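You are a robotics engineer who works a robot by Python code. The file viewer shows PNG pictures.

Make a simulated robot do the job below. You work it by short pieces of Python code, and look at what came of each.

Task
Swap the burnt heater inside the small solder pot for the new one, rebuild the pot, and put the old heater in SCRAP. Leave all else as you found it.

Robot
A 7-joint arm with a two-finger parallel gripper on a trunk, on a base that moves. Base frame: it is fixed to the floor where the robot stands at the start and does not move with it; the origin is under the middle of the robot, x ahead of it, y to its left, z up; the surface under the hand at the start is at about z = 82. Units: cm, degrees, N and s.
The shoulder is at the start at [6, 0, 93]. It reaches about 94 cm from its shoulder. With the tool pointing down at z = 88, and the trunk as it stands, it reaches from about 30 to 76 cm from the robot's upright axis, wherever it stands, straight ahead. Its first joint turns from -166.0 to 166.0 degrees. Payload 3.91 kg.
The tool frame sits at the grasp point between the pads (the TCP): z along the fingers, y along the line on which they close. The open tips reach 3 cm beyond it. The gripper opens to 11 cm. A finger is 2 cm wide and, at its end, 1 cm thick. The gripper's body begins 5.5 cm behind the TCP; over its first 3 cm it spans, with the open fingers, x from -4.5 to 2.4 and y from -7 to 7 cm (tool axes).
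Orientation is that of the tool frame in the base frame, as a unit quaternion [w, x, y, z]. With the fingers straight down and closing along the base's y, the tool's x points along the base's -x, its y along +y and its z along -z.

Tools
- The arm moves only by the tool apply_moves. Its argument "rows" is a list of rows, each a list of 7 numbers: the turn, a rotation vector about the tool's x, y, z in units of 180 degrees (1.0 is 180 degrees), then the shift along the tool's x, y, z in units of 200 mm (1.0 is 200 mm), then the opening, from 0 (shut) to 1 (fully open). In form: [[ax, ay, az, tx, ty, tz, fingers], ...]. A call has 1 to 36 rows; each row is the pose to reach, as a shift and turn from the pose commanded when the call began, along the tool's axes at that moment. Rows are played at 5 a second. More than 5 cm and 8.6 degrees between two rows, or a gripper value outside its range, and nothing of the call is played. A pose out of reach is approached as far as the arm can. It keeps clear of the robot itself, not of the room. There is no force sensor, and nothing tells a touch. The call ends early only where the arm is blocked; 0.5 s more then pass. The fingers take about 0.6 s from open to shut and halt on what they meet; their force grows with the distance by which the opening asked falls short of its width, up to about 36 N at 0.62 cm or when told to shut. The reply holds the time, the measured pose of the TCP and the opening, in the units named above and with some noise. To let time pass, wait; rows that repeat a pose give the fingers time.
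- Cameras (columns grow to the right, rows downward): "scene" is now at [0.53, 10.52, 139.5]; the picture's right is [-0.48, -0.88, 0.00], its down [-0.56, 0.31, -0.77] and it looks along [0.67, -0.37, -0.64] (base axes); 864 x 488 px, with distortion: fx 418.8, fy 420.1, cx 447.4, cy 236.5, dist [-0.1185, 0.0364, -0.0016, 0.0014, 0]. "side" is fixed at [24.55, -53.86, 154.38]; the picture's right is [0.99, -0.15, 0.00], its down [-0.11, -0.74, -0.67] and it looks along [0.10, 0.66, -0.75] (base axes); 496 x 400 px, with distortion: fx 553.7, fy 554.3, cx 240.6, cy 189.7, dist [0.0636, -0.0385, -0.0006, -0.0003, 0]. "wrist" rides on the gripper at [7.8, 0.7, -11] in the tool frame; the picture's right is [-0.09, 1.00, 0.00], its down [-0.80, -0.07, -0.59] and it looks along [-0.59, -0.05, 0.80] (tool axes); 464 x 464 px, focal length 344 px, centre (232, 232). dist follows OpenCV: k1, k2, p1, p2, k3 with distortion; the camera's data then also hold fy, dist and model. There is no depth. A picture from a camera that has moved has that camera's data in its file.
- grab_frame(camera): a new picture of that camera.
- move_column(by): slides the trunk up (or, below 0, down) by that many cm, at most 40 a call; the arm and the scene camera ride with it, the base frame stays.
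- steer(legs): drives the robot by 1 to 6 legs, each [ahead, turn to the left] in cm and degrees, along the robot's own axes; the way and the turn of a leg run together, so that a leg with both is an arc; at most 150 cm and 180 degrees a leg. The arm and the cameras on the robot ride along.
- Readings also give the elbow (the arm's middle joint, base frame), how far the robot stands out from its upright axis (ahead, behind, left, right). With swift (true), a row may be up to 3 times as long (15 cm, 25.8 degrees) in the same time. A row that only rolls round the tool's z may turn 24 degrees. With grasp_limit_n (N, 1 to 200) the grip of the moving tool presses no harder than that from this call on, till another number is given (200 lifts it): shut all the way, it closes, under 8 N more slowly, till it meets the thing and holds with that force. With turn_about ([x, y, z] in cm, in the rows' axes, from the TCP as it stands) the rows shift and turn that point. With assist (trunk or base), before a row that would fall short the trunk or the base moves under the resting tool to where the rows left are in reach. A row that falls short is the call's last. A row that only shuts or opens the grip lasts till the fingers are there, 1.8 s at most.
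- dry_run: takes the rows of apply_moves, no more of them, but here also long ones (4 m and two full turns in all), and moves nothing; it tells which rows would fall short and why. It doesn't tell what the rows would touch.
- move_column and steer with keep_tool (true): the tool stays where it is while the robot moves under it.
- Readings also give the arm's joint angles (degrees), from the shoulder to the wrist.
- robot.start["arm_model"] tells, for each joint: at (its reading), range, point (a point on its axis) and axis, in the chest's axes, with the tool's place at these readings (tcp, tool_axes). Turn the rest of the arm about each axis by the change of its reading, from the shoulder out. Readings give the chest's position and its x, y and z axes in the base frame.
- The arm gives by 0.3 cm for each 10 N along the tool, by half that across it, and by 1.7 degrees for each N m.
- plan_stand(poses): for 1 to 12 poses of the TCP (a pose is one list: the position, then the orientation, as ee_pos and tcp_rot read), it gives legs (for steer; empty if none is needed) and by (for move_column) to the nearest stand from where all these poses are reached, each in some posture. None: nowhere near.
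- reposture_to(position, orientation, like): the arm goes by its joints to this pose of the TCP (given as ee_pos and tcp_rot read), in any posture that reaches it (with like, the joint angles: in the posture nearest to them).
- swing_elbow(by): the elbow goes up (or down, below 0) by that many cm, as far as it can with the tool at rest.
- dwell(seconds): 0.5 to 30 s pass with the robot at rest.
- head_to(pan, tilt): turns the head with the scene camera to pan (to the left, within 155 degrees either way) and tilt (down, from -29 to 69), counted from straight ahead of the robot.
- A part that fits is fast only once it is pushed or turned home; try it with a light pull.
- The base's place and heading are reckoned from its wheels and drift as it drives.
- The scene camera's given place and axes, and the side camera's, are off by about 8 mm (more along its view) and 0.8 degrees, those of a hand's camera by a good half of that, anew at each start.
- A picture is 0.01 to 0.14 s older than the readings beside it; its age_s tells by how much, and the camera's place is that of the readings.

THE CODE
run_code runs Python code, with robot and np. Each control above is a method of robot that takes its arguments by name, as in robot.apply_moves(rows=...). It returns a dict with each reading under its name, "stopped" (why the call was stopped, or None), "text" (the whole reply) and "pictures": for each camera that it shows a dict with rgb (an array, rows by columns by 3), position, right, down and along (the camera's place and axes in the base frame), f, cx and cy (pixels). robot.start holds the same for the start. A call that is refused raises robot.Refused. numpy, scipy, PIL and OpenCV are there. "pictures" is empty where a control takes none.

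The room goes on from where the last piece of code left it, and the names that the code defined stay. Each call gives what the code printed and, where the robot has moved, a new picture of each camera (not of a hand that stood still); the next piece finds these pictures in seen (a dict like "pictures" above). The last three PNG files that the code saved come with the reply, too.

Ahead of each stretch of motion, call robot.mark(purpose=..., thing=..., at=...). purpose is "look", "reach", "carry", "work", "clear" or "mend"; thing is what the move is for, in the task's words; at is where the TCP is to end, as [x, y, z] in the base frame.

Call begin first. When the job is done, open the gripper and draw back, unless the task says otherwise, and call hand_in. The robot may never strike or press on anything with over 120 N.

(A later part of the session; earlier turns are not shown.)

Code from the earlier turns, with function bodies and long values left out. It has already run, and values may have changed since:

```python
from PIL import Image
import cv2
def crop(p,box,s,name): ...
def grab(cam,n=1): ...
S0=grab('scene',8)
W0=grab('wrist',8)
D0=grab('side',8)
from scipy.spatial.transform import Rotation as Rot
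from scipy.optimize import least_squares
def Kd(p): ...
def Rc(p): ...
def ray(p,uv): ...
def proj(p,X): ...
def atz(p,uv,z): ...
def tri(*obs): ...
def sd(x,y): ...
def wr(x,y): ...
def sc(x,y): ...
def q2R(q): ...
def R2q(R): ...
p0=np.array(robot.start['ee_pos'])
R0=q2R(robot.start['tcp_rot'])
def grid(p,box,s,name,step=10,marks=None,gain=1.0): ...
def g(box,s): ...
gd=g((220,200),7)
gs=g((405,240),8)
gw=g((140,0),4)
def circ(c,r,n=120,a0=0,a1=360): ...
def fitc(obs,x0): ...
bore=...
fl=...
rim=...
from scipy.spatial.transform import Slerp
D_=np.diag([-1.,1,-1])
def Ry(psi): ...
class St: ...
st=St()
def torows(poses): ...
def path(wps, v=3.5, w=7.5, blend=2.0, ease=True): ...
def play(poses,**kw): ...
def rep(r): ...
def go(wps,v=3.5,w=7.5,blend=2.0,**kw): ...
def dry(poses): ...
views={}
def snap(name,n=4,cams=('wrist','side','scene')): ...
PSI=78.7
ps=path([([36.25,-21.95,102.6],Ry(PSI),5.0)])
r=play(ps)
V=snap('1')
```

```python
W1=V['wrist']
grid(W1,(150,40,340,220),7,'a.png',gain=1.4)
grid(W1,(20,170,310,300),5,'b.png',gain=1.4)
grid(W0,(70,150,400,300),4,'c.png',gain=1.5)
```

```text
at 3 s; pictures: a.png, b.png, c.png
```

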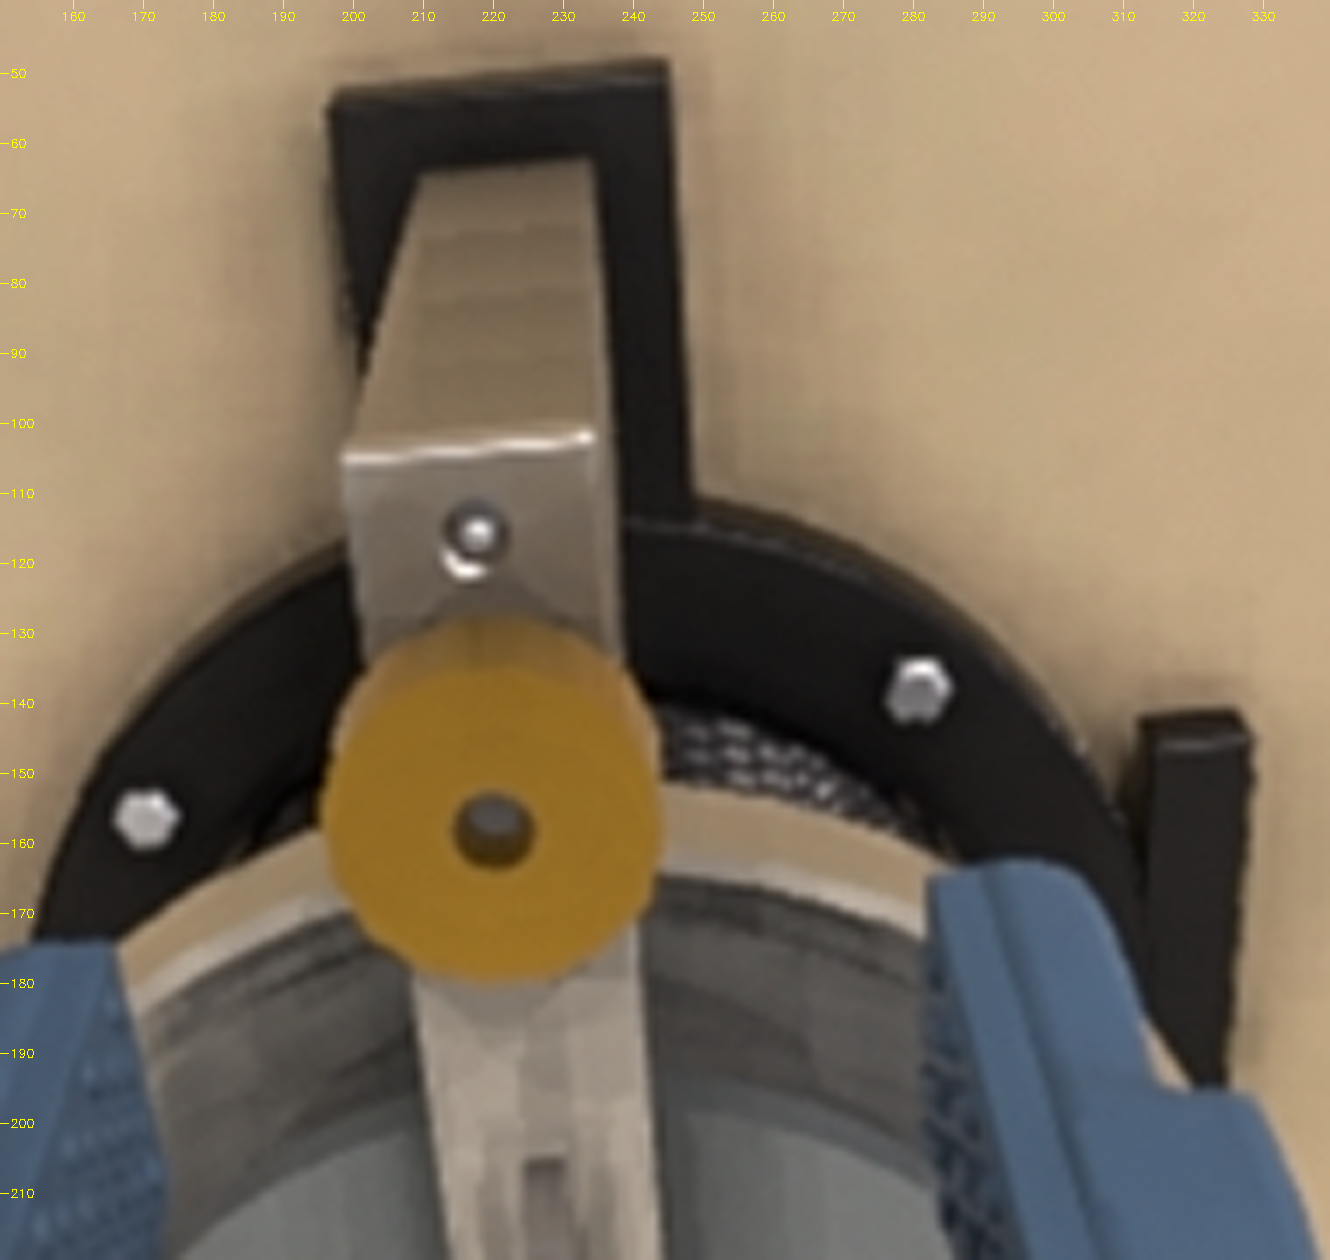

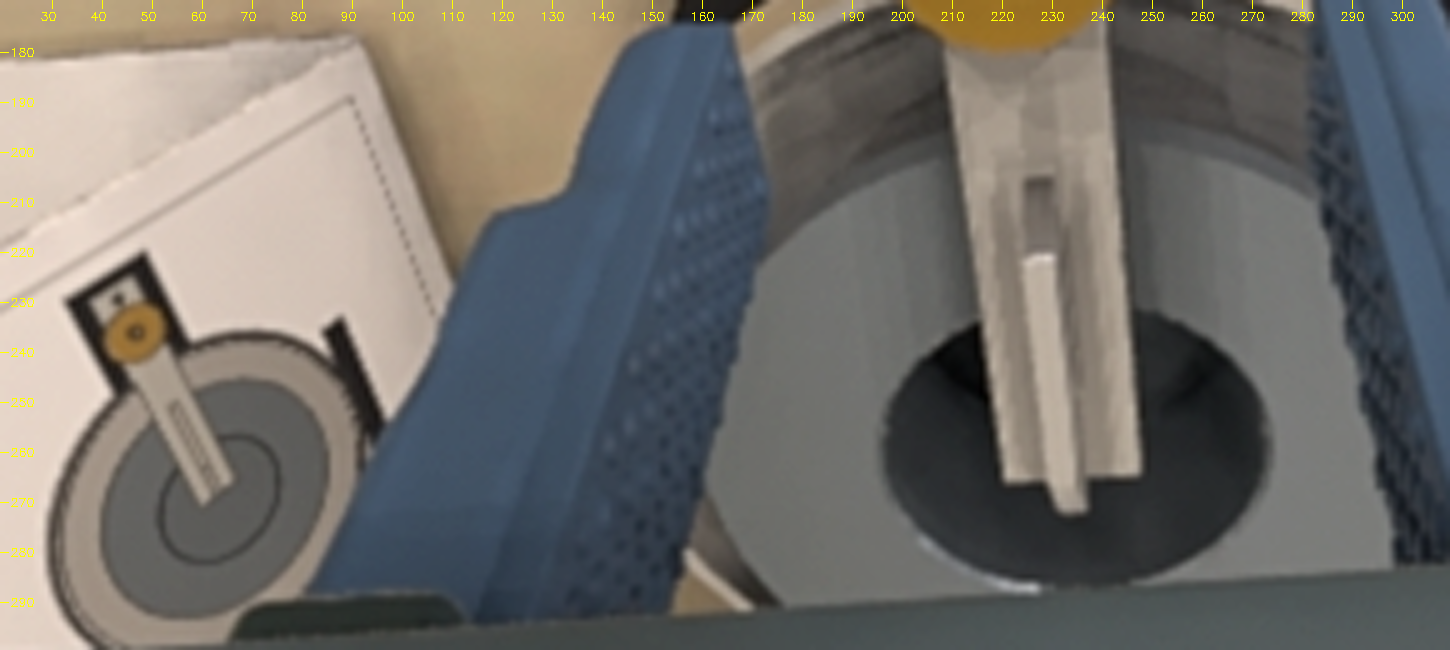

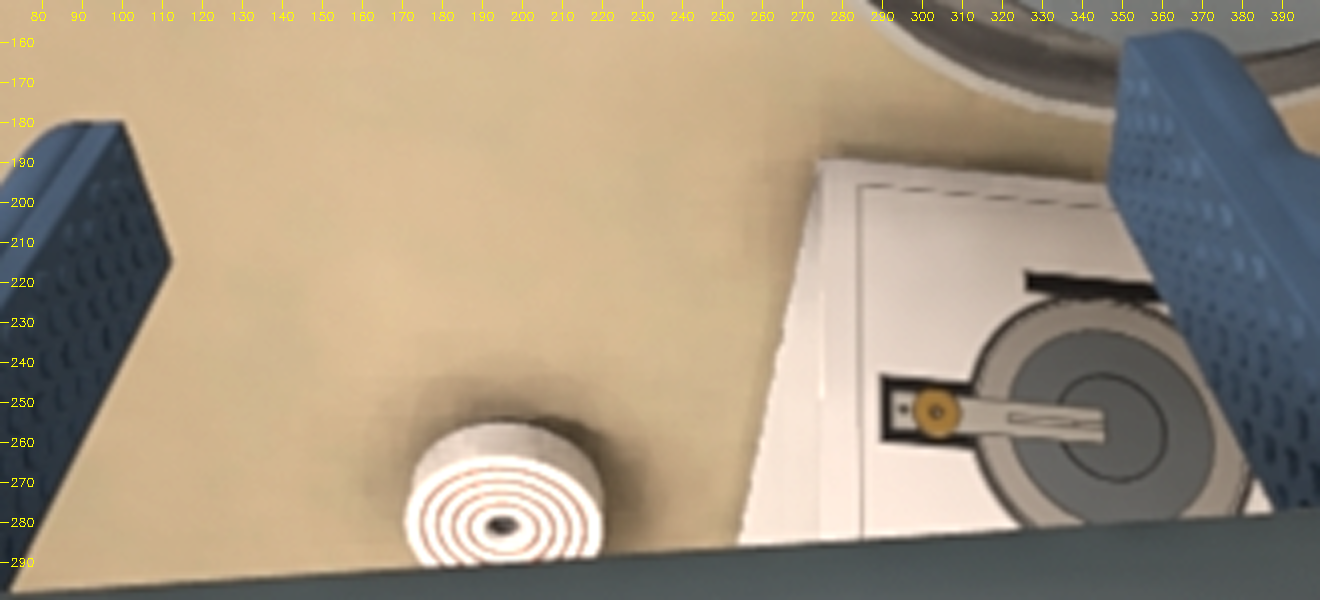

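```python
grid(V['side'],(270,250,496,390),6,'a.png',gain=1.1)
grid(V['scene'],(385,195,535,300),9,'b.png',gain=1.4)
```

```text
at 3 s; pictures: a.png, b.png
```

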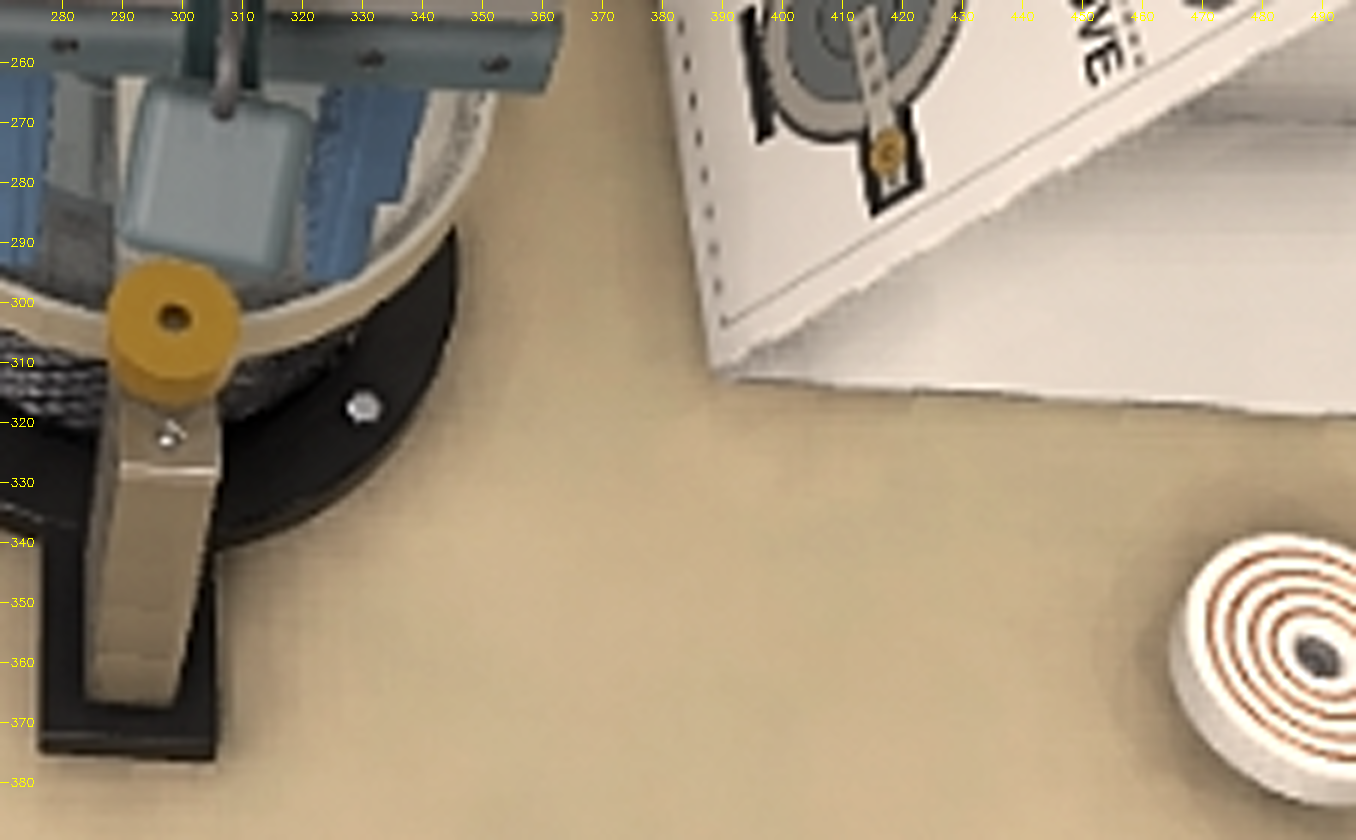

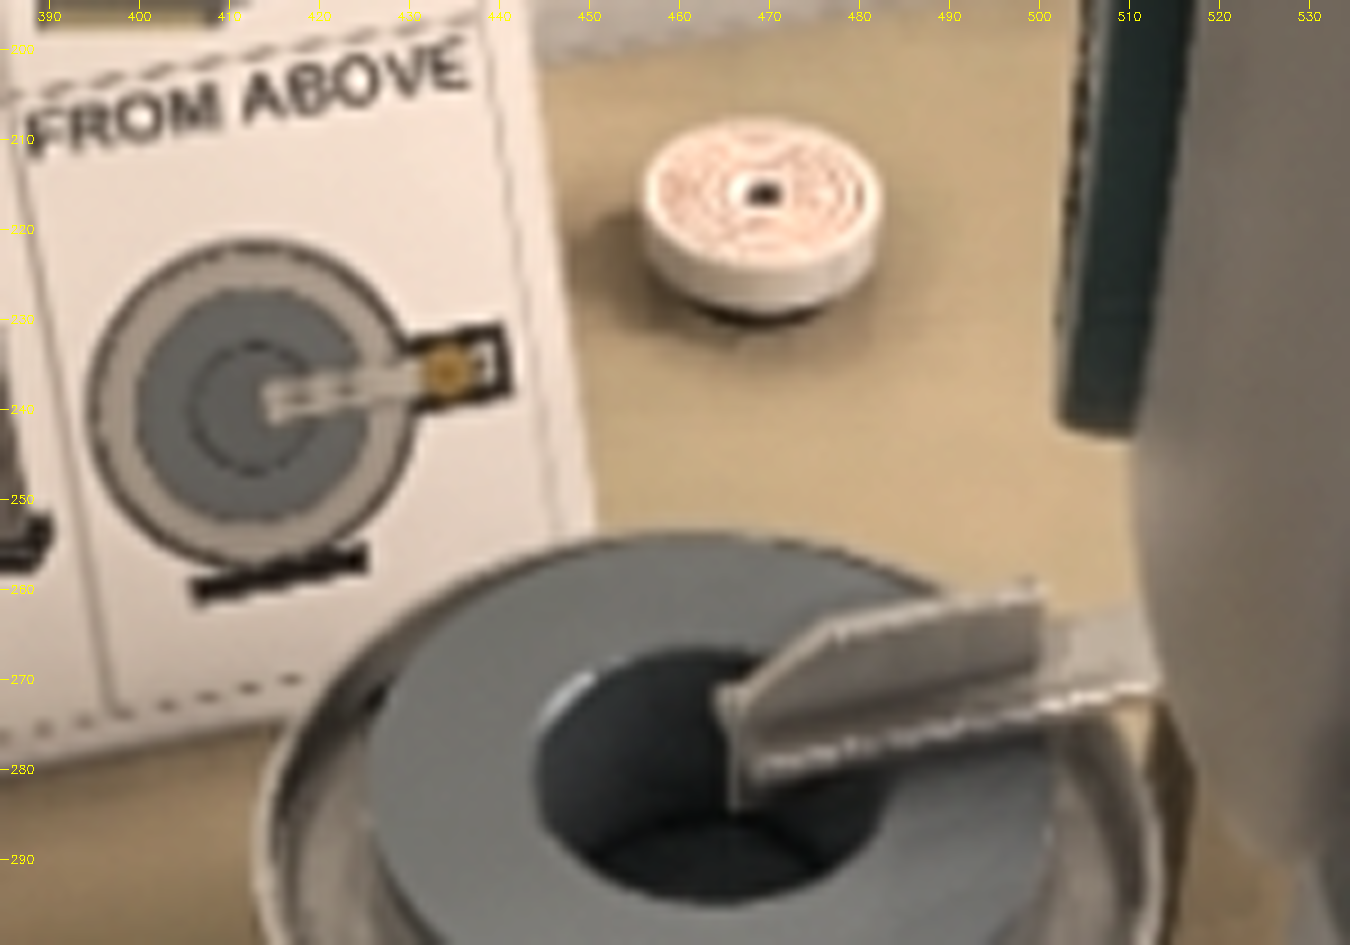

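```python
for i in range(3):
    p=robot.grab_frame(camera='wrist')['pictures']['wrist']; print(p['position'].tolist(),p['right'].tolist(),p['along'].tolist())
for k in '01':
    v=views[k]; print(k,v['R'].T@(v['wrist']['position']-v['p']), np.degrees(Rot.from_matrix(Rc(v['wrist'])@v['R']).as_rotvec()))
print(V['scene']['position'],V['scene']['along'])
```

```text
[34.16, -29.51, 113.41] [-0.9593, 0.2824, -0.0021] [0.1705, 0.5731, -0.8015]
[34.16, -29.51, 113.41] [-0.9593, 0.2824, -0.0021] [0.1705, 0.5731, -0.8015]
[34.16, -29.51, 113.41] [-0.9593, 0.2824, -0.0021] [0.1705, 0.5731, -0.8015]
0 [  7.75   0.79 -10.94] [ 27.5   30.11 -91.5 ]
1 [  7.82   0.57 -10.81] [ 27.68  30.45 -91.47]
[  0.53  10.52 139.5 ] [ 0.67 -0.37 -0.64]
at 3 s; pictures: none, as the robot has not moved
```

```python
for k in '01':
    v=views[k]; print(k,v['Rm'].T@(v['wrist']['position']-v['pm']), np.degrees(Rot.from_matrix(Rc(v['wrist'])@v['Rm']).as_rotvec()))
TC=np.array([7.78,0.75,-10.93]); 
TC=np.mean([views[k]['Rm'].T@(views[k]['wrist']['position']-views[k]['pm']) for k in '01'],0)
RC=Rc(W0)@R0   # tool -> cam
a1=g((150,40),7); b1=g((20,170),5); c0=g((70,150),4); d1=g((270,250),6); s1=g((385,195),9)
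OBS=[]  # (point, view, cam, uv)
def ob(n,*l):
    for v,c,uv in l: OBS.append((n,v,c,np.array(uv,float)))
w_,s_,d_='wrist','scene','side'
ob('nut',('0',w_,gw(267,175)),('1',w_,a1(494,831)),('0',d_,gd(553,720)))
ob('pinhole',('0',w_,gw(124,137)),('1',w_,a1(475,541)),('0',d_,gd(549,856)))
ob('endN',('0',w_,gw(65,31)),('1',w_,a1(597,434)),('0',d_,gd(491,900)))
ob('endF',('0',w_,gw(66,218)),('1',w_,a1(341,457)),('0',d_,gd(607,902)))
ob('tipN',('0',w_,gw(1066,159)),('1',w_,b1(1142,475)),('0',d_,gd(484,324)))
ob('tipF',('0',w_,gw(1006,335)),('1',w_,b1(1004,482)),('0',d_,gd(592,328)))
ob('finB',('0',w_,gw(634,226)),('1',w_,b1(1039,258)),('0',d_,gd(549,517)),('1',s_,s1(1037,590)))
ob('finT',('0',w_,gw(1061,262)),('1',w_,b1(1072,514)),('0',d_,gd(541,301)))
ob('scrN',('1',w_,a1(918,692)),('0',d_,gd(267,839)),('0',s_,gs(794,772)))
ob('scrF',('1',w_,a1(146,820)),('0',d_,gd(773,824)))
ob('cnut',('0',w_,c0(936,412)),('1',w_,b1(135,333)),('1',d_,d1(887,153)),('1',s_,s1(447,371)))
ob('ccor',('0',w_,c0(860,185)),('1',w_,b1(350,97)),('1',d_,d1(724,326)))
ob('cbar',('0',w_,c0(1026,271)),('1',w_,b1(343,316)),('1',s_,s1(368,570)),('1',d_,d1(757,142)))
ob('heat',('0',w_,c0(502,525)),('1',d_,d1(1318,657)),('1',s_,s1(764,194)))
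ob('postN',('1',w_,a1(592,158)),('0',d_,gd(450,1167)))
ob('postF',('1',w_,a1(420,173)),('0',d_,gd(552,1172)))
ob('footN',('1',w_,a1(668,60)),('0',d_,gd(395,1230)))
ob('footF',('1',w_,a1(335,90)),('0',d_,gd(601,1237)))
ob('lab',('1',w_,a1(1252,738)),('0',d_,gd(52,780)),('0',s_,gs(812,972)))
FING=[('0',(1,1),c0(1125,38)),('0',(-1,1),c0(1108,186)),('0',(1,-1),c0(123,122)),('0',(-1,-1),c0(173,261)),
      ('1',(1,1),a1(927,877)),('1',(1,-1),a1(116,941)),('1',(-1,-1),b1(770,195))]
CIR={'bore':[('0',d_,bore[0][1]),('0',s_,bore[1][1]),('0',w_,bore[2][1]),('1',w_,[b1(*a) for a in [(881,450),(915,365),(975,322),(1150,310),(1240,360),(1272,440),(1230,525),(1100,585),(950,560)]])],
     'fl':[('0',d_,fl[0][1]),('0',s_,fl[1][1]),('0',w_,fl[2][1])],
     'rim':[('0',d_,rim[0][1]),('0',s_,rim[1][1]),('0',w_,rim[2][1])]}
C0={'bore':[38,-12.7,94.4,2.95],'fl':[38,-12.7,94.4,5.7],'rim':[38,-12.7,93.2,7.6]}
def dcam(p,d):
    q=dict(p); R=Rc(p); q['position']=p['position']+R.T@d[:3]; R2=Rot.from_rotvec(np.radians(d[3:6])).as_matrix()@R
    q['right'],q['down'],q['along']=R2; return q
CAL={w_:np.zeros(6),s_:np.zeros(6),d_:np.zeros(6)}; VN={}
def toolcam(cal):
    return dcam(dict(position=TC,right=RC[0],down=RC[1],along=RC[2],f=W0['f'],cx=232.,cy=232.),cal[w_])
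def cam(v,c=w_,cal=None,vn=None):
    cal=cal or CAL; vn=VN if vn is None else vn
    if c!=w_: return dcam(views[v][c],cal[c])
    t=toolcam(cal); n=vn.get(v,np.zeros(6)); V_=views[v]
    R=Rot.from_rotvec(np.radians(n[3:])).as_matrix()@V_['Rm']; p=V_['pm']+n[:3]
    q=dict(V_[c]); q['position']=p+R@t['position']
    for k in ('right','down','along'): q[k]=R@t[k]
    return q
PT={}
def BA(verbose=True):
    global VN
    names=sorted({o[0] for o in OBS}); vs=sorted({o[1] for o in OBS if o[2]==w_}|{o[0] for l in CIR.values() for o in l if o[1]==w_}); cn=list(CIR)
    X0=[tri(*[(cam(v,c),uv) for n2,v,c,uv in OBS if n2==n])[0] for n in names]
    x0=np.r_[CAL[w_],CAL[s_],CAL[d_],np.zeros(6*len(vs)),np.ravel(X0),np.ravel([C0[n] for n in cn]),0.9,3.0,0.0]
    def un(x):
        cal={w_:x[:6],s_:x[6:12],d_:x[12:18]}; i=18
        vn={v:x[i+6*j:i+6*j+6] for j,v in enumerate(vs)}; i+=6*len(vs)
        pt={n:x[i+3*j:i+3*j+3] for j,n in enumerate(names)}; i+=3*len(names)
        ci={n:x[i+4*j:i+4*j+4] for j,n in enumerate(cn)}
        return cal,vn,pt,ci,x[-3:]
    def res(x,show=False):
        cal,vn,pt,ci,fg=un(x); r=[]; cc={}
        def C(v,c):
            if (v,c) not in cc: cc[v,c]=cam(v,c,cal,vn)
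            return cc[v,c]
        for n,v,c,uv in OBS:
            e=proj(C(v,c),pt[n])[0]-uv; r+=list(e/0.5)
            if show and np.hypot(*e)>1.2: print('  ',n,v,c,e)
        for n in cn:
            for v,c,l in CIR[n]:
                p=C(v,c); sc_=p['f']/np.linalg.norm(ci[n][:3]-p['position'])
                e=np.array([(np.hypot(*(atz(p,uv,ci[n][2])[:2]-ci[n][:2]))-ci[n][3])*sc_ for uv in l]); r+=list(e/0.8)
                if show and abs(e).max()>1.5: print('  ',n,v,c,e)
        t=toolcam(cal)
        for v,(sx,sy),uv in FING:
            e=proj(t,[sx*fg[0],sy*(views[v]['w']/2+fg[2]),fg[1]])[0]-uv; r+=list(e/0.7)
            if show and np.hypot(*e)>1.2: print('  fing',v,sx,sy,e)
        r+=list(cal[w_]/[.3,.3,.4,.4,.4,.4])+list(cal[s_]/[.6,.6,.9,.7,.7,.7])+list(cal[d_]/[.6,.6,.9,.7,.7,.7])
        for v in vs: r+=list(vn[v]/[.04,.04,.04,.12,.12,.12])
        r+=[(fg[0]-.95)/.1,(fg[1]-3)/.07,fg[2]/.04]
        return np.array(r)
    s=least_squares(res,x0,loss='soft_l1',f_scale=1.5,max_nfev=25)
    cal,vn,pt,ci,fg=un(s.x); CAL.update(cal); VN=vn; PT.update(pt); C0.update(ci)
    res(s.x,verbose); sg=np.sqrt(np.diag(np.linalg.inv(s.jac.T@s.jac))); sc_=un(sg)
    print('cost',s.cost,len(s.fun),'cal',cal,'sd',sc_[0][w_],'fing',fg)
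    if verbose:
        for v in vs: print(v,vn[v])
        for n in names: print(n,pt[n],sc_[2][n])
        for n in cn: print(n,ci[n])
BA()
```

```text
0 [  7.75   0.8  -10.91] [ 27.5   30.11 -91.5 ]
1 [  7.76   0.49 -10.91] [ 27.51  30.23 -91.54]
   rim 0 side [-0.12  0.05 -0.06 -0.7  -2.15  0.87  0.83 -1.4 ]
cost 31.245600960093245 234 cal {'wrist': array([ 0.36, -0.04,  0.  ,  0.25,  0.07, -0.15]), 'scene': array([-0.03,  0.15,  0.2 ,  0.28,  0.6 ,  0.38]), 'side': array([ 0.04,  0.19, -0.44,  0.31, -0.23,  0.05])} sd [0.05 0.07 0.11 0.19 0.17 0.13] fing [0.94 3.   0.07]
0 [-0.04 -0.   -0.02 -0.05  0.06 -0.  ]
1 [ 0.04  0.    0.02  0.07 -0.01 -0.01]
cbar [ 54.08 -13.08  85.03] [0.19 0.12 0.29]
ccor [ 52.31 -16.92  83.28] [0.19 0.11 0.34]
cnut [ 55.54 -15.76  88.38] [0.19 0.1  0.25]
endF [ 37.07 -24.48  94.39] [0.05 0.04 0.16]
endN [ 35.17 -24.08  94.31] [0.05 0.04 0.16]
finB [ 37.44 -17.88  96.16] [0.06 0.06 0.16]
finT [ 38.49 -12.68  95.16] [0.07 0.12 0.2 ]
footF [ 37.86 -25.31  82.44] [0.09 0.09 0.4 ]
footN [ 34.08 -24.45  82.04] [0.08 0.1  0.4 ]
heat [ 61.88 -27.3   84.65] [0.25 0.1  0.3 ]
lab [ 28.78 -14.71  83.21] [0.1  0.12 0.27]
nut [ 36.62 -21.86  95.98] [0.05 0.04 0.15]
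pinhole [ 36.27 -23.59  94.5 ] [0.05 0.04 0.16]
postF [ 37.07 -24.37  83.49] [0.08 0.1  0.41]
postN [ 35.16 -23.95  83.39] [0.08 0.1  0.41]
scrF [ 43.01 -18.06  83.84] [0.22 0.29 0.7 ]
scrN [ 32.86 -16.78  83.57] [0.08 0.1  0.27]
tipF [ 39.5  -12.83  94.31] [0.08 0.12 0.21]
tipN [ 37.48 -12.59  94.54] [0.07 0.12 0.21]
bore [ 38.56 -12.33  93.46   2.99]
fl [ 38.58 -12.33  93.56   5.79]
rim [ 38.56 -12.33  92.12   7.72]
at 3 s; pictures: none, as the robot has not moved
```

```python
def ortho(p,z,xr,yr,s=12,name=None,gain=1.2,step=5):
    xs=np.arange(xr[1],xr[0],-1/s); ys=np.arange(yr[1],yr[0],-1/s)
    X,Y=np.meshgrid(xs,ys,indexing='ij'); Pw=np.c_[X.ravel(),Y.ravel(),np.full(X.size,z)]
    Yc=(Pw-p['position'])@Rc(p).T; K,d=Kd(p); x=Yc[:,0]/Yc[:,2]; y=Yc[:,1]/Yc[:,2]; r2=x*x+y*y; k=1+d[0]*r2+d[1]*r2*r2
    u=K[0,0]*(x*k+2*d[2]*x*y+d[3]*(r2+2*x*x))+K[0,2]; v=K[1,1]*(y*k+d[2]*(r2+2*y*y)+2*d[3]*x*y)+K[1,2]
    u[Yc[:,2]<1]=-10
    im=cv2.remap(np.clip(p['rgb']*gain,0,255).astype(np.uint8),u.reshape(X.shape).astype(np.float32),v.reshape(X.shape).astype(np.float32),cv2.INTER_CUBIC)
    if step:
        for x in np.arange(np.ceil(xr[0]/step)*step,xr[1],step):
            for y in np.arange(np.ceil(yr[0]/step)*step,yr[1],step):
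                cv2.circle(im,(int(round((yr[1]-y)*s)),int(round((xr[1]-x)*s))),2,(0,255,255),-1)
            cv2.putText(im,'%g'%x,(2,int((xr[1]-x)*s)+4),0,.45,(255,255,0),1)
        for y in np.arange(np.ceil(yr[0]/step)*step,yr[1],step): cv2.putText(im,'%g'%y,(int((yr[1]-y)*s)-10,14),0,.45,(255,255,0),1)
    if name: Image.fromarray(im).save(name)
    return im
ortho(cam('1',s_),82.1,(10,85),(-55,40),12,'a.png')
ortho(cam('0',w_),82.1,(10,85),(-55,40),12,'b.png')
ortho(cam('1',d_),82.1,(10,85),(-55,40),12,'c.png');
```

```text
at 3 s; pictures: a.png, b.png, c.png
```

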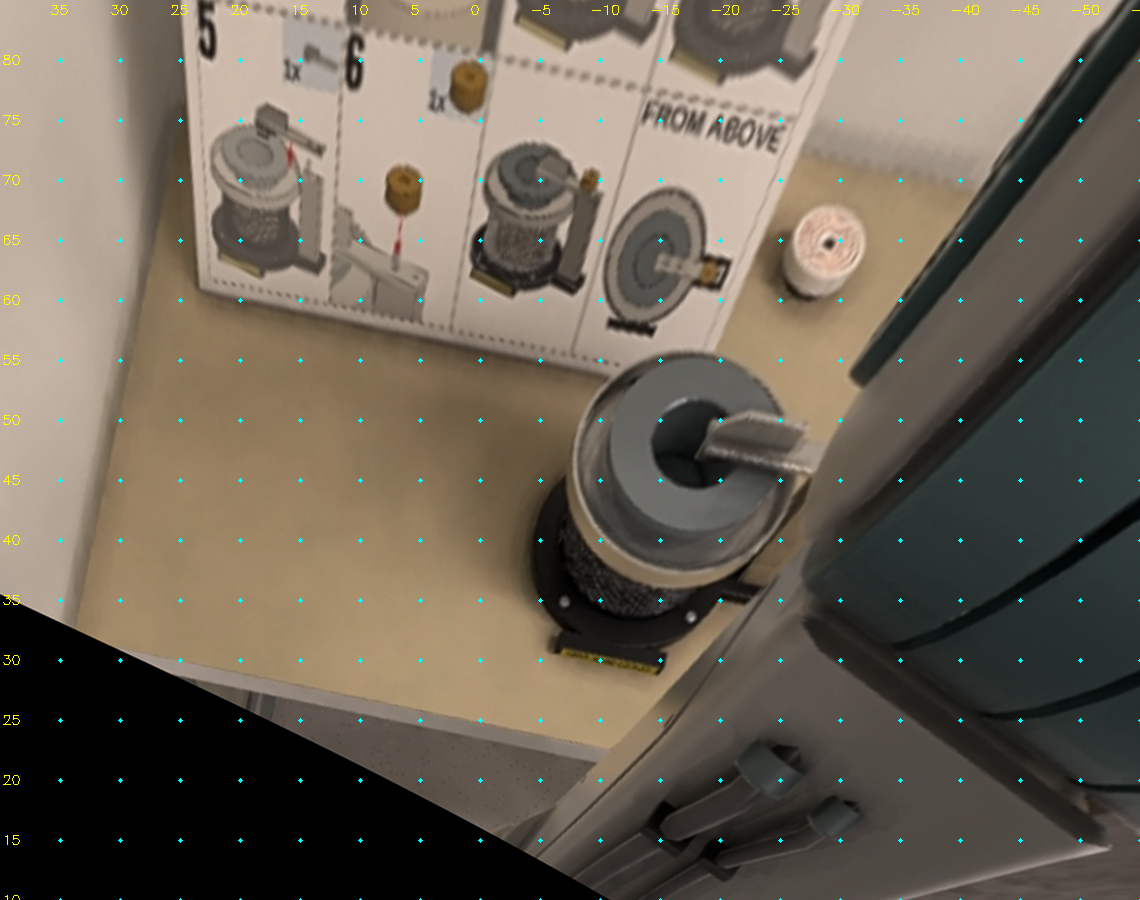

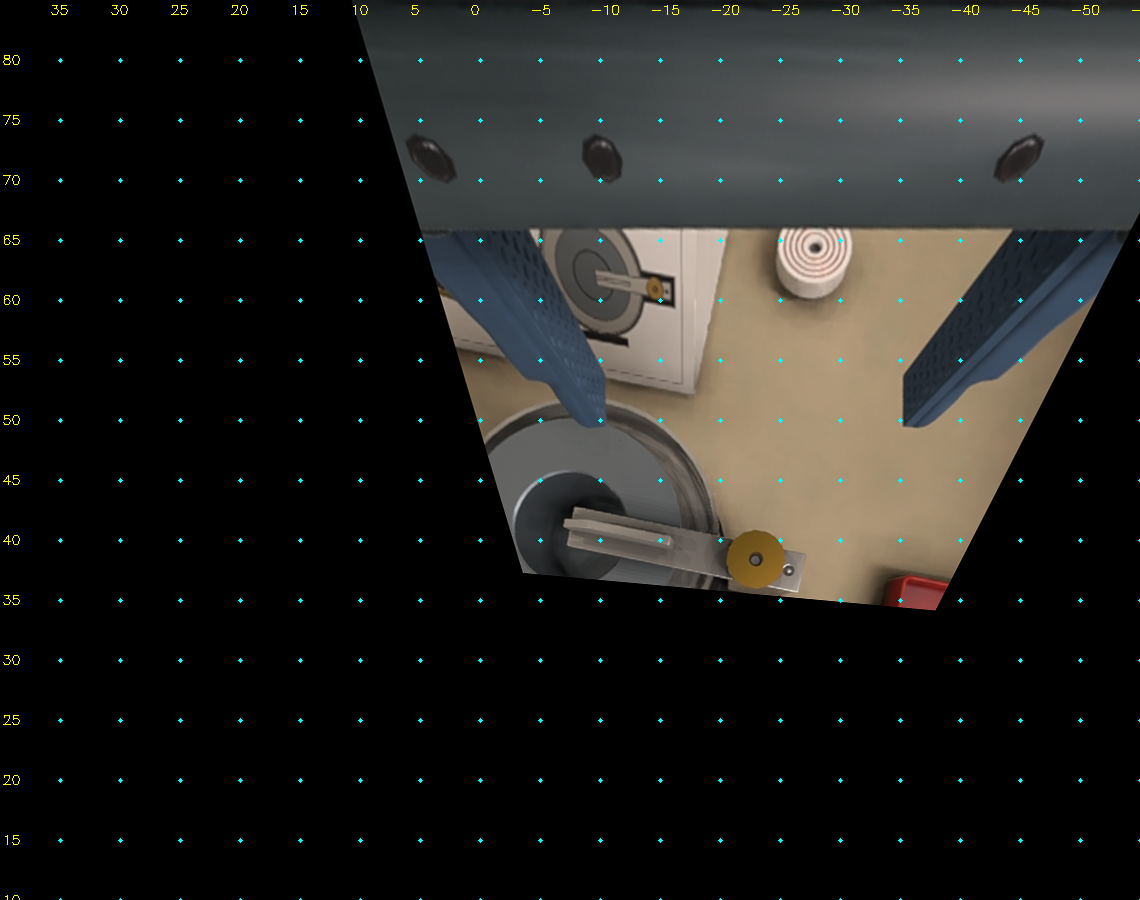

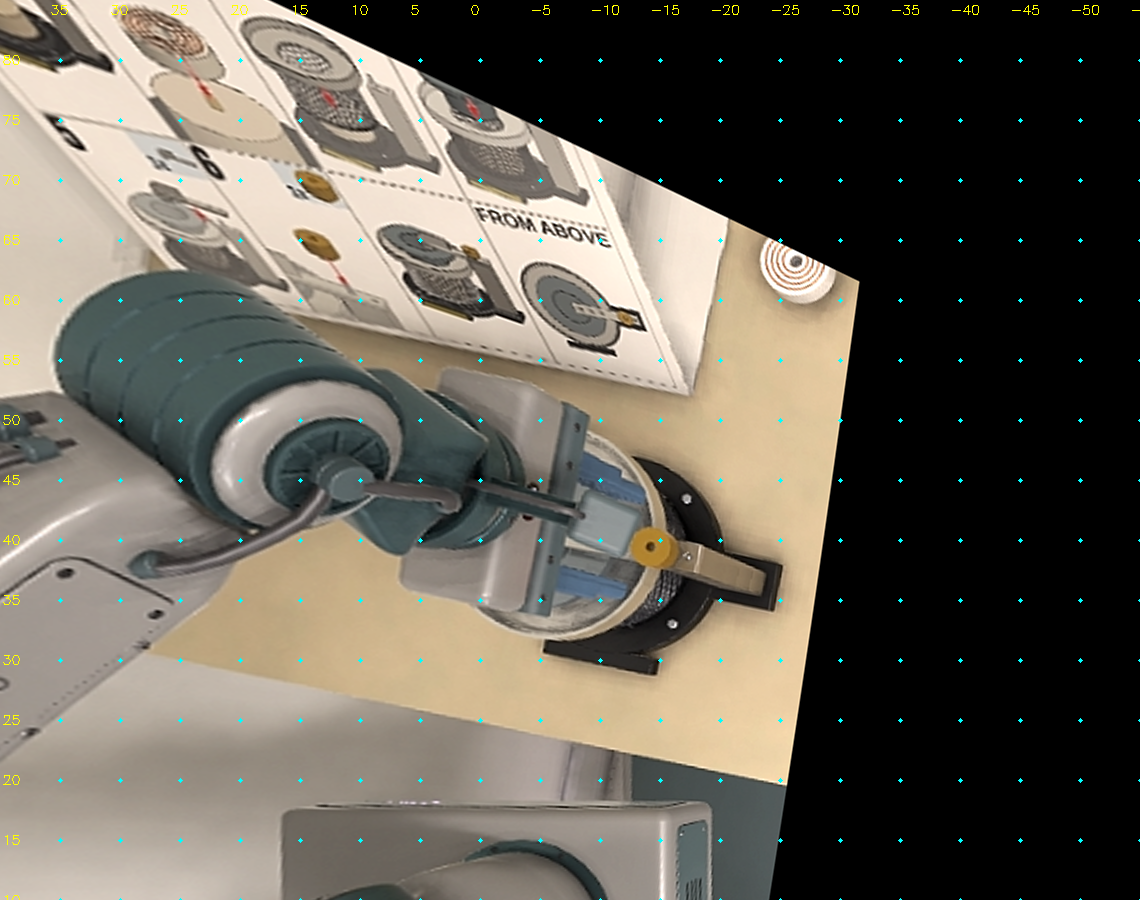

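```python
PSI=78.5; RP=Ry(PSI)
G_nut=np.array([36.64,-21.86,97.75])
robot.mark(purpose='reach',thing='brass thumb nut of the solder pot',at=G_nut.tolist())
ps=path([(G_nut+[0,0,2.2],RP,4.4,2.0),(G_nut,RP,4.0,1.5)])
ps+=[(G_nut,RP,0.0)]
r=play(ps,grasp_limit_n=30)
V=snap('nut_g'); grid(V['wrist'],(130,90,330,270),6,'a.png',gain=1.3)
t=toolcam(CAL); print(proj(cam('nut_g'),PT['nut']),proj(cam('nut_g'),PT['pinhole']))
```

```text
t 5.1 cmd [ 36.64 -21.86  97.75] err [ 0.08  0.04 -0.16] rot [ 0.15 -0.18 -0.11] w 2.51 stop None J [42.4, 1.6, 7.0, 115.8, 0.0, 62.6, -113.9] chest [0.01, -0.08, 93.03]
[[227.2  202.71]] [[223.43 149.51]]
at 5 s; pictures: scene, wrist, side, a.png
```

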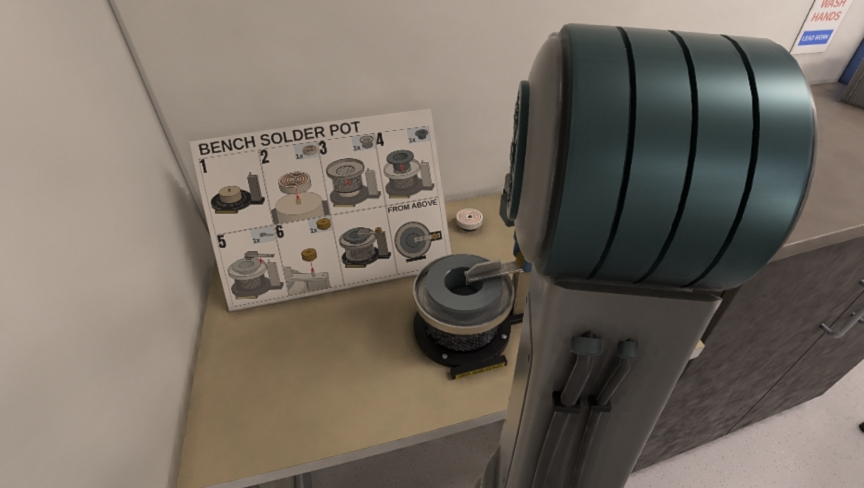

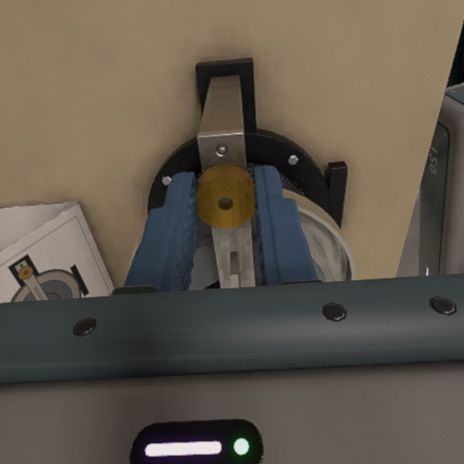

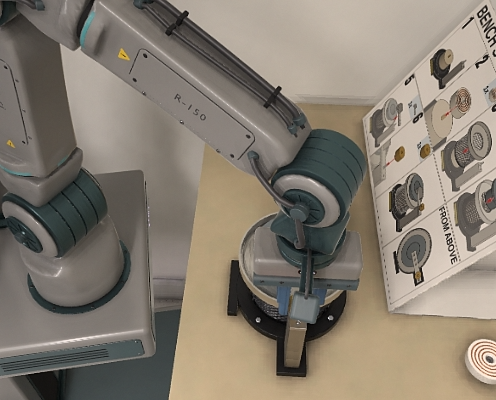

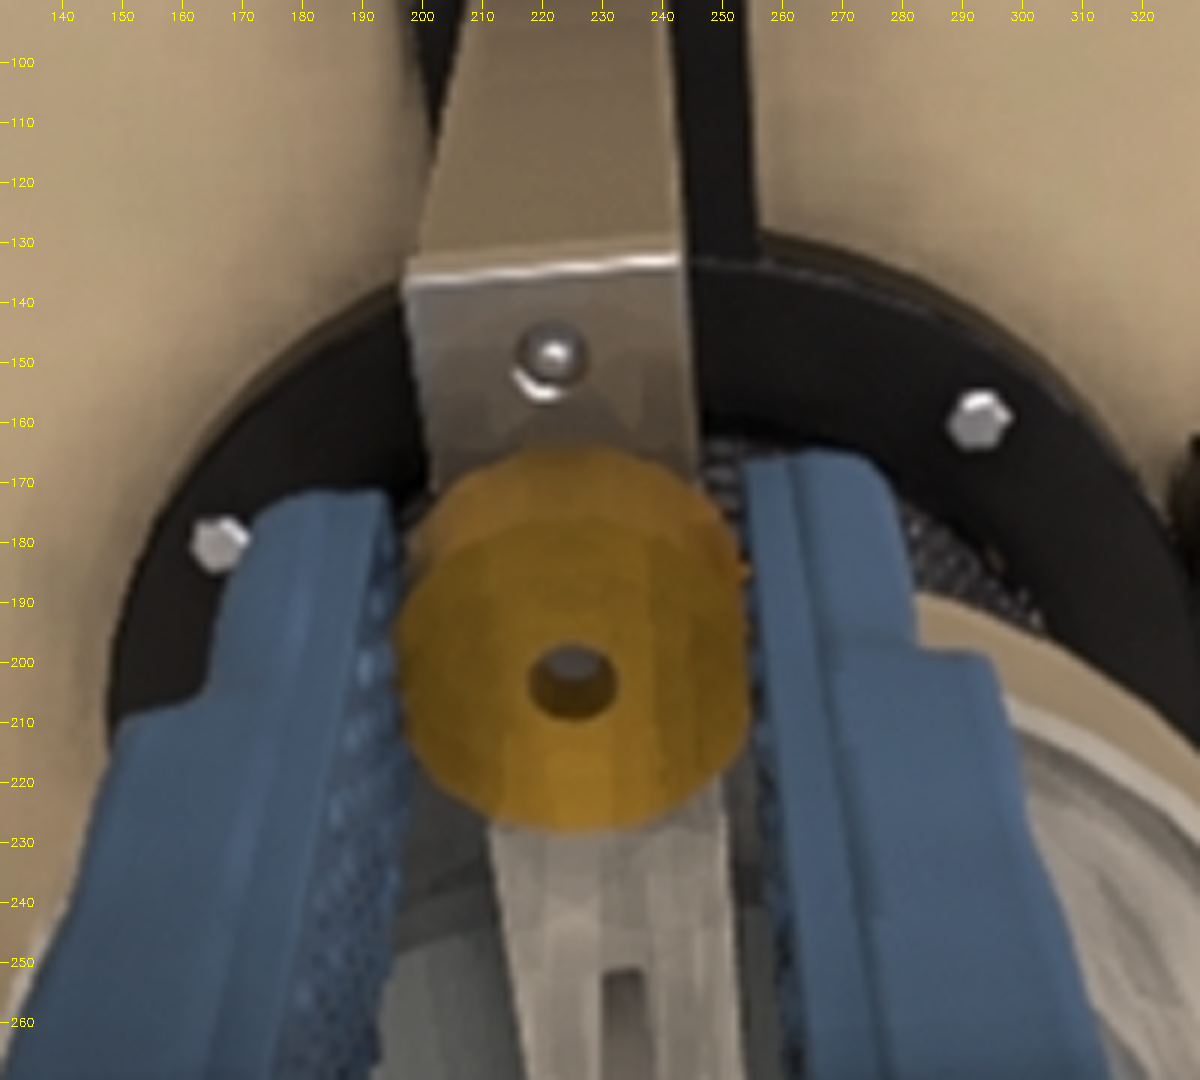

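```python
e=g((130,90),6)
ob('nut',('nut_g',w_,e(573,682)));ob('pinhole',('nut_g',w_,e(550,362)));ob('endN',('nut_g',w_,e(682,257)));ob('endF',('nut_g',w_,e(405,279)))
ob('scrN',('nut_g',w_,e(979,423)));ob('scrF',('nut_g',w_,e(219,546)))
robot.mark(purpose='work',thing='brass thumb nut: pull it off its stud',at=(G_nut+[0,0,0.7]).tolist())
r=go([(G_nut+[0,0,0.7],None,None,0.5)])
V=snap('nut_p'); grid(V['wrist'],(130,90,330,270),6,'a.png',gain=1.3)
```

```text
t 5.9 cmd [ 36.64 -21.86  98.45] err [ 0.08  0.04 -0.86] rot [ 0.16 -0.02 -0.11] w 2.48 stop None J [42.4, 1.4, 6.9, 115.9, 0.0, 62.7, -113.9] chest [0.06, -0.08, 92.97]
at 6 s; pictures: scene, wrist, side, a.png
```

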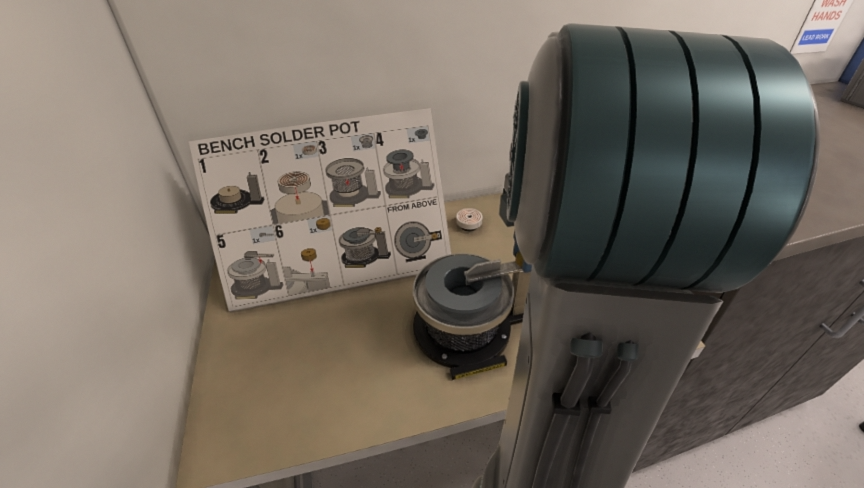

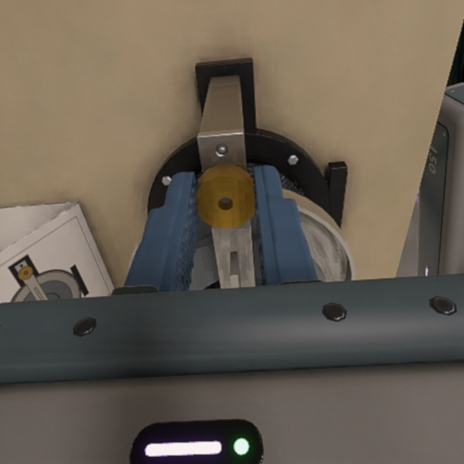

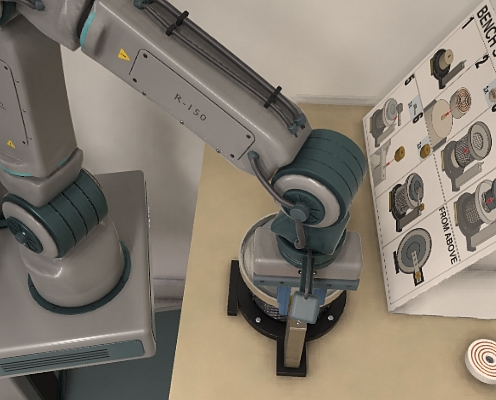

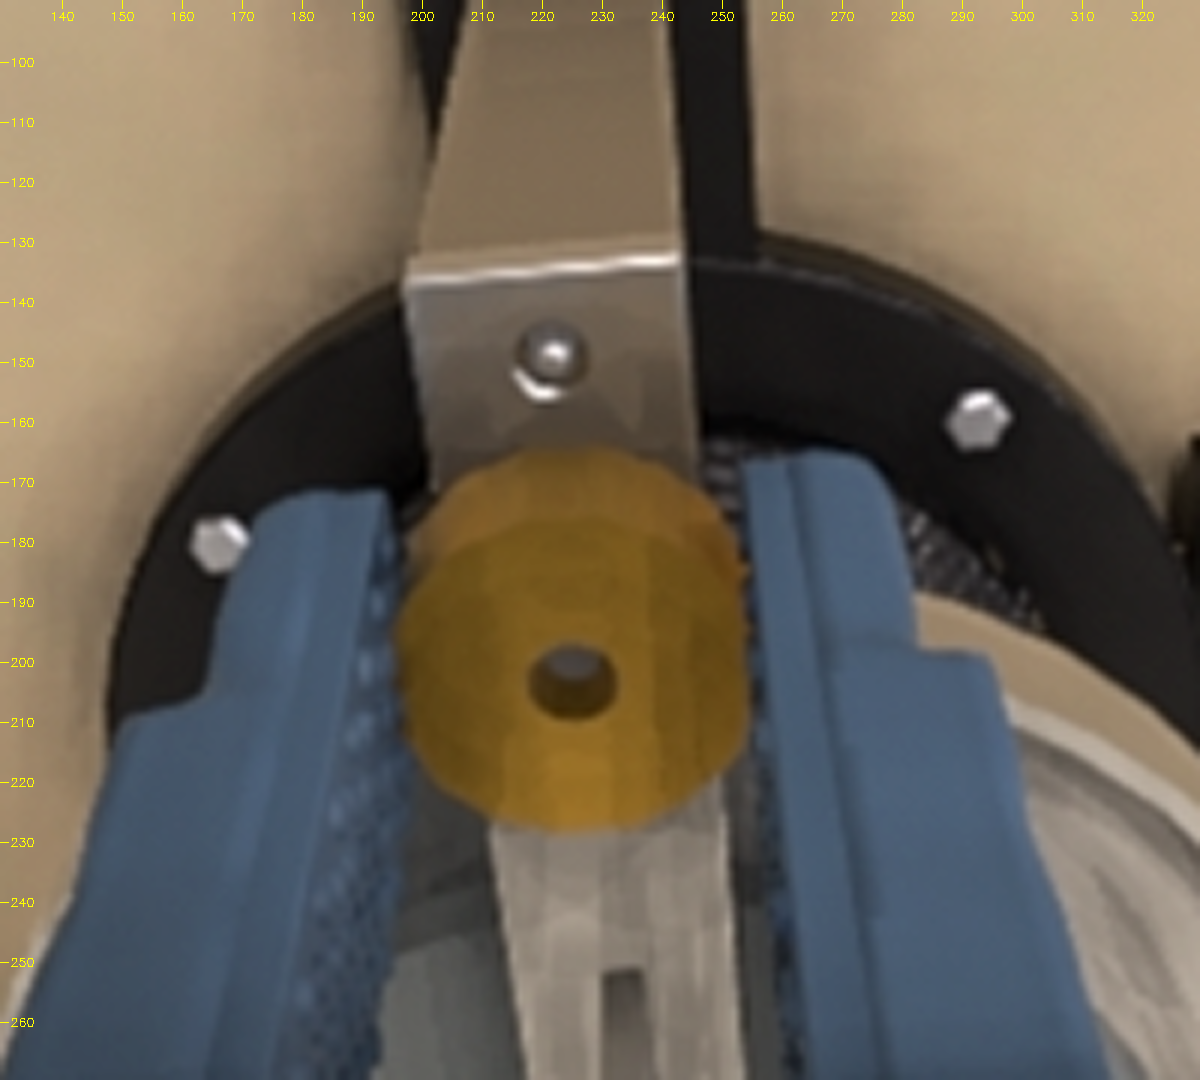

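```python
FING+=[('nut_g',(1,1),e(742,462)),('nut_g',(1,-1),e(388,490))]
CIR['nuttop']=[('nut_g',w_,[e(*a) for a in [(394,650),(430,570),(510,522),(590,516),(690,550),(750,650),(735,755),(660,818),(570,833),(470,808),(410,740)]]),
 ('1',w_,[a1(*a) for a in [(321,820),(360,725),(490,665),(620,720),(665,820),(620,930),(500,984),(380,945)]]),
 ('0',w_,[gw(*a) for a in [(145,170),(265,30),(390,170),(270,306)]])]
C0['nuttop']=[36.6,-21.9,96,1.35]
BA()
c=cam('nut_g'); 
for uv in [e(590,447),e(480,470),e(690,487)]:
    print([ (z,round(np.hypot(*(atz(c,uv,z)[:2]-C0['nuttop'][:2])),2)) for z in (94.2,94.4,94.6,94.8)])
print('tip z',views['nut_g']['pm'][2]+VN['nut_g'][2]-3, 'tcp',views['nut_g']['pm']+VN['nut_g'][:3])
```

```text
rim 0 side [-0.12  0.03 -0.09 -0.72 -2.14  0.88  0.82 -1.44]
cost 38.525269753700506 279 cal {'wrist': array([ 0.36, -0.05,  0.03,  0.29,  0.07, -0.13]), 'scene': array([-0.02,  0.16,  0.35,  0.25,  0.62,  0.33]), 'side': array([ 0.04,  0.18, -0.28,  0.33, -0.28,  0.07])} sd [0.05 0.06 0.09 0.18 0.16 0.13] fing [0.94 2.99 0.06]
0 [-0.02  0.01 -0.01 -0.04  0.04 -0.01]
1 [ 0.09  0.01  0.01  0.05 -0.06 -0.04]
nut_g [-0.04 -0.01  0.01  0.01  0.04  0.03]
cbar [ 54.11 -13.08  85.07] [0.16 0.11 0.25]
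ccor [ 52.34 -16.92  83.33] [0.17 0.11 0.31]
cnut [ 55.56 -15.76  88.42] [0.17 0.1  0.23]
endF [ 37.11 -24.46  94.43] [0.04 0.04 0.14]
endN [ 35.22 -24.05  94.39] [0.04 0.04 0.14]
finB [ 37.49 -17.88  96.17] [0.05 0.06 0.14]
finT [ 38.54 -12.69  95.17] [0.06 0.11 0.18]
footF [ 37.92 -25.29  82.46] [0.08 0.09 0.38]
footN [ 34.15 -24.43  82.05] [0.07 0.09 0.38]
heat [ 61.89 -27.28  84.7 ] [0.22 0.1  0.27]
lab [ 28.86 -14.7   83.23] [0.08 0.11 0.24]
nut [ 36.67 -21.85  95.97] [0.04 0.04 0.12]
pinhole [ 36.32 -23.59  94.48] [0.04 0.04 0.13]
postF [ 37.13 -24.35  83.5 ] [0.08 0.1  0.39]
postN [ 35.23 -23.93  83.41] [0.07 0.1  0.39]
scrF [ 43.09 -18.02  83.76] [0.2  0.26 0.59]
scrN [ 32.95 -16.77  83.58] [0.06 0.1  0.24]
tipF [ 39.54 -12.84  94.32] [0.07 0.11 0.19]
tipN [ 37.53 -12.6   94.56] [0.06 0.11 0.19]
bore [ 38.61 -12.34  93.47   2.99]
fl [ 38.63 -12.34  93.57   5.77]
rim [ 38.62 -12.34  92.13   7.71]
nuttop [ 36.67 -21.84  95.96   1.33]
[(94.2, np.float64(0.99)), (94.4, np.float64(1.08)), (94.6, np.float64(1.18)), (94.8, np.float64(1.27))]
[(94.2, np.float64(1.07)), (94.4, np.float64(1.14)), (94.6, np.float64(1.21)), (94.8, np.float64(1.28))]
[(94.2, np.float64(1.08)), (94.4, np.float64(1.14)), (94.6, np.float64(1.2)), (94.8, np.float64(1.27))]
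tip z 94.5962648446497 tcp [ 36.68 -21.83  97.6 ]
at 6 s; pictures: none, as the robot has not moved
```

```python
N0=np.array([36.66,-21.85,97.95])
robot.mark(purpose='work',thing='brass thumb nut: unscrew it',at=N0.tolist())
ps=[(N0,RP,0.0)]+[(N0,Ry(PSI+a),0.0) for a in (6,18,32,43,48)]
r=play(ps)
V=snap('nut_t1'); grid(V['wrist'],(130,90,330,270),6,'a.png',gain=1.3)
```

```text
t 7.5 cmd [ 36.66 -21.85  97.95] err [ 0.11  0.04 -0.35] rot [ 0.21  0.15 -0.14] w 2.48 stop None J [42.2, 1.6, 6.8, 115.7, -0.1, 62.8, -161.7] chest [0.04, -0.04, 93.0]
at 7 s; pictures: scene, wrist, side, a.png
```

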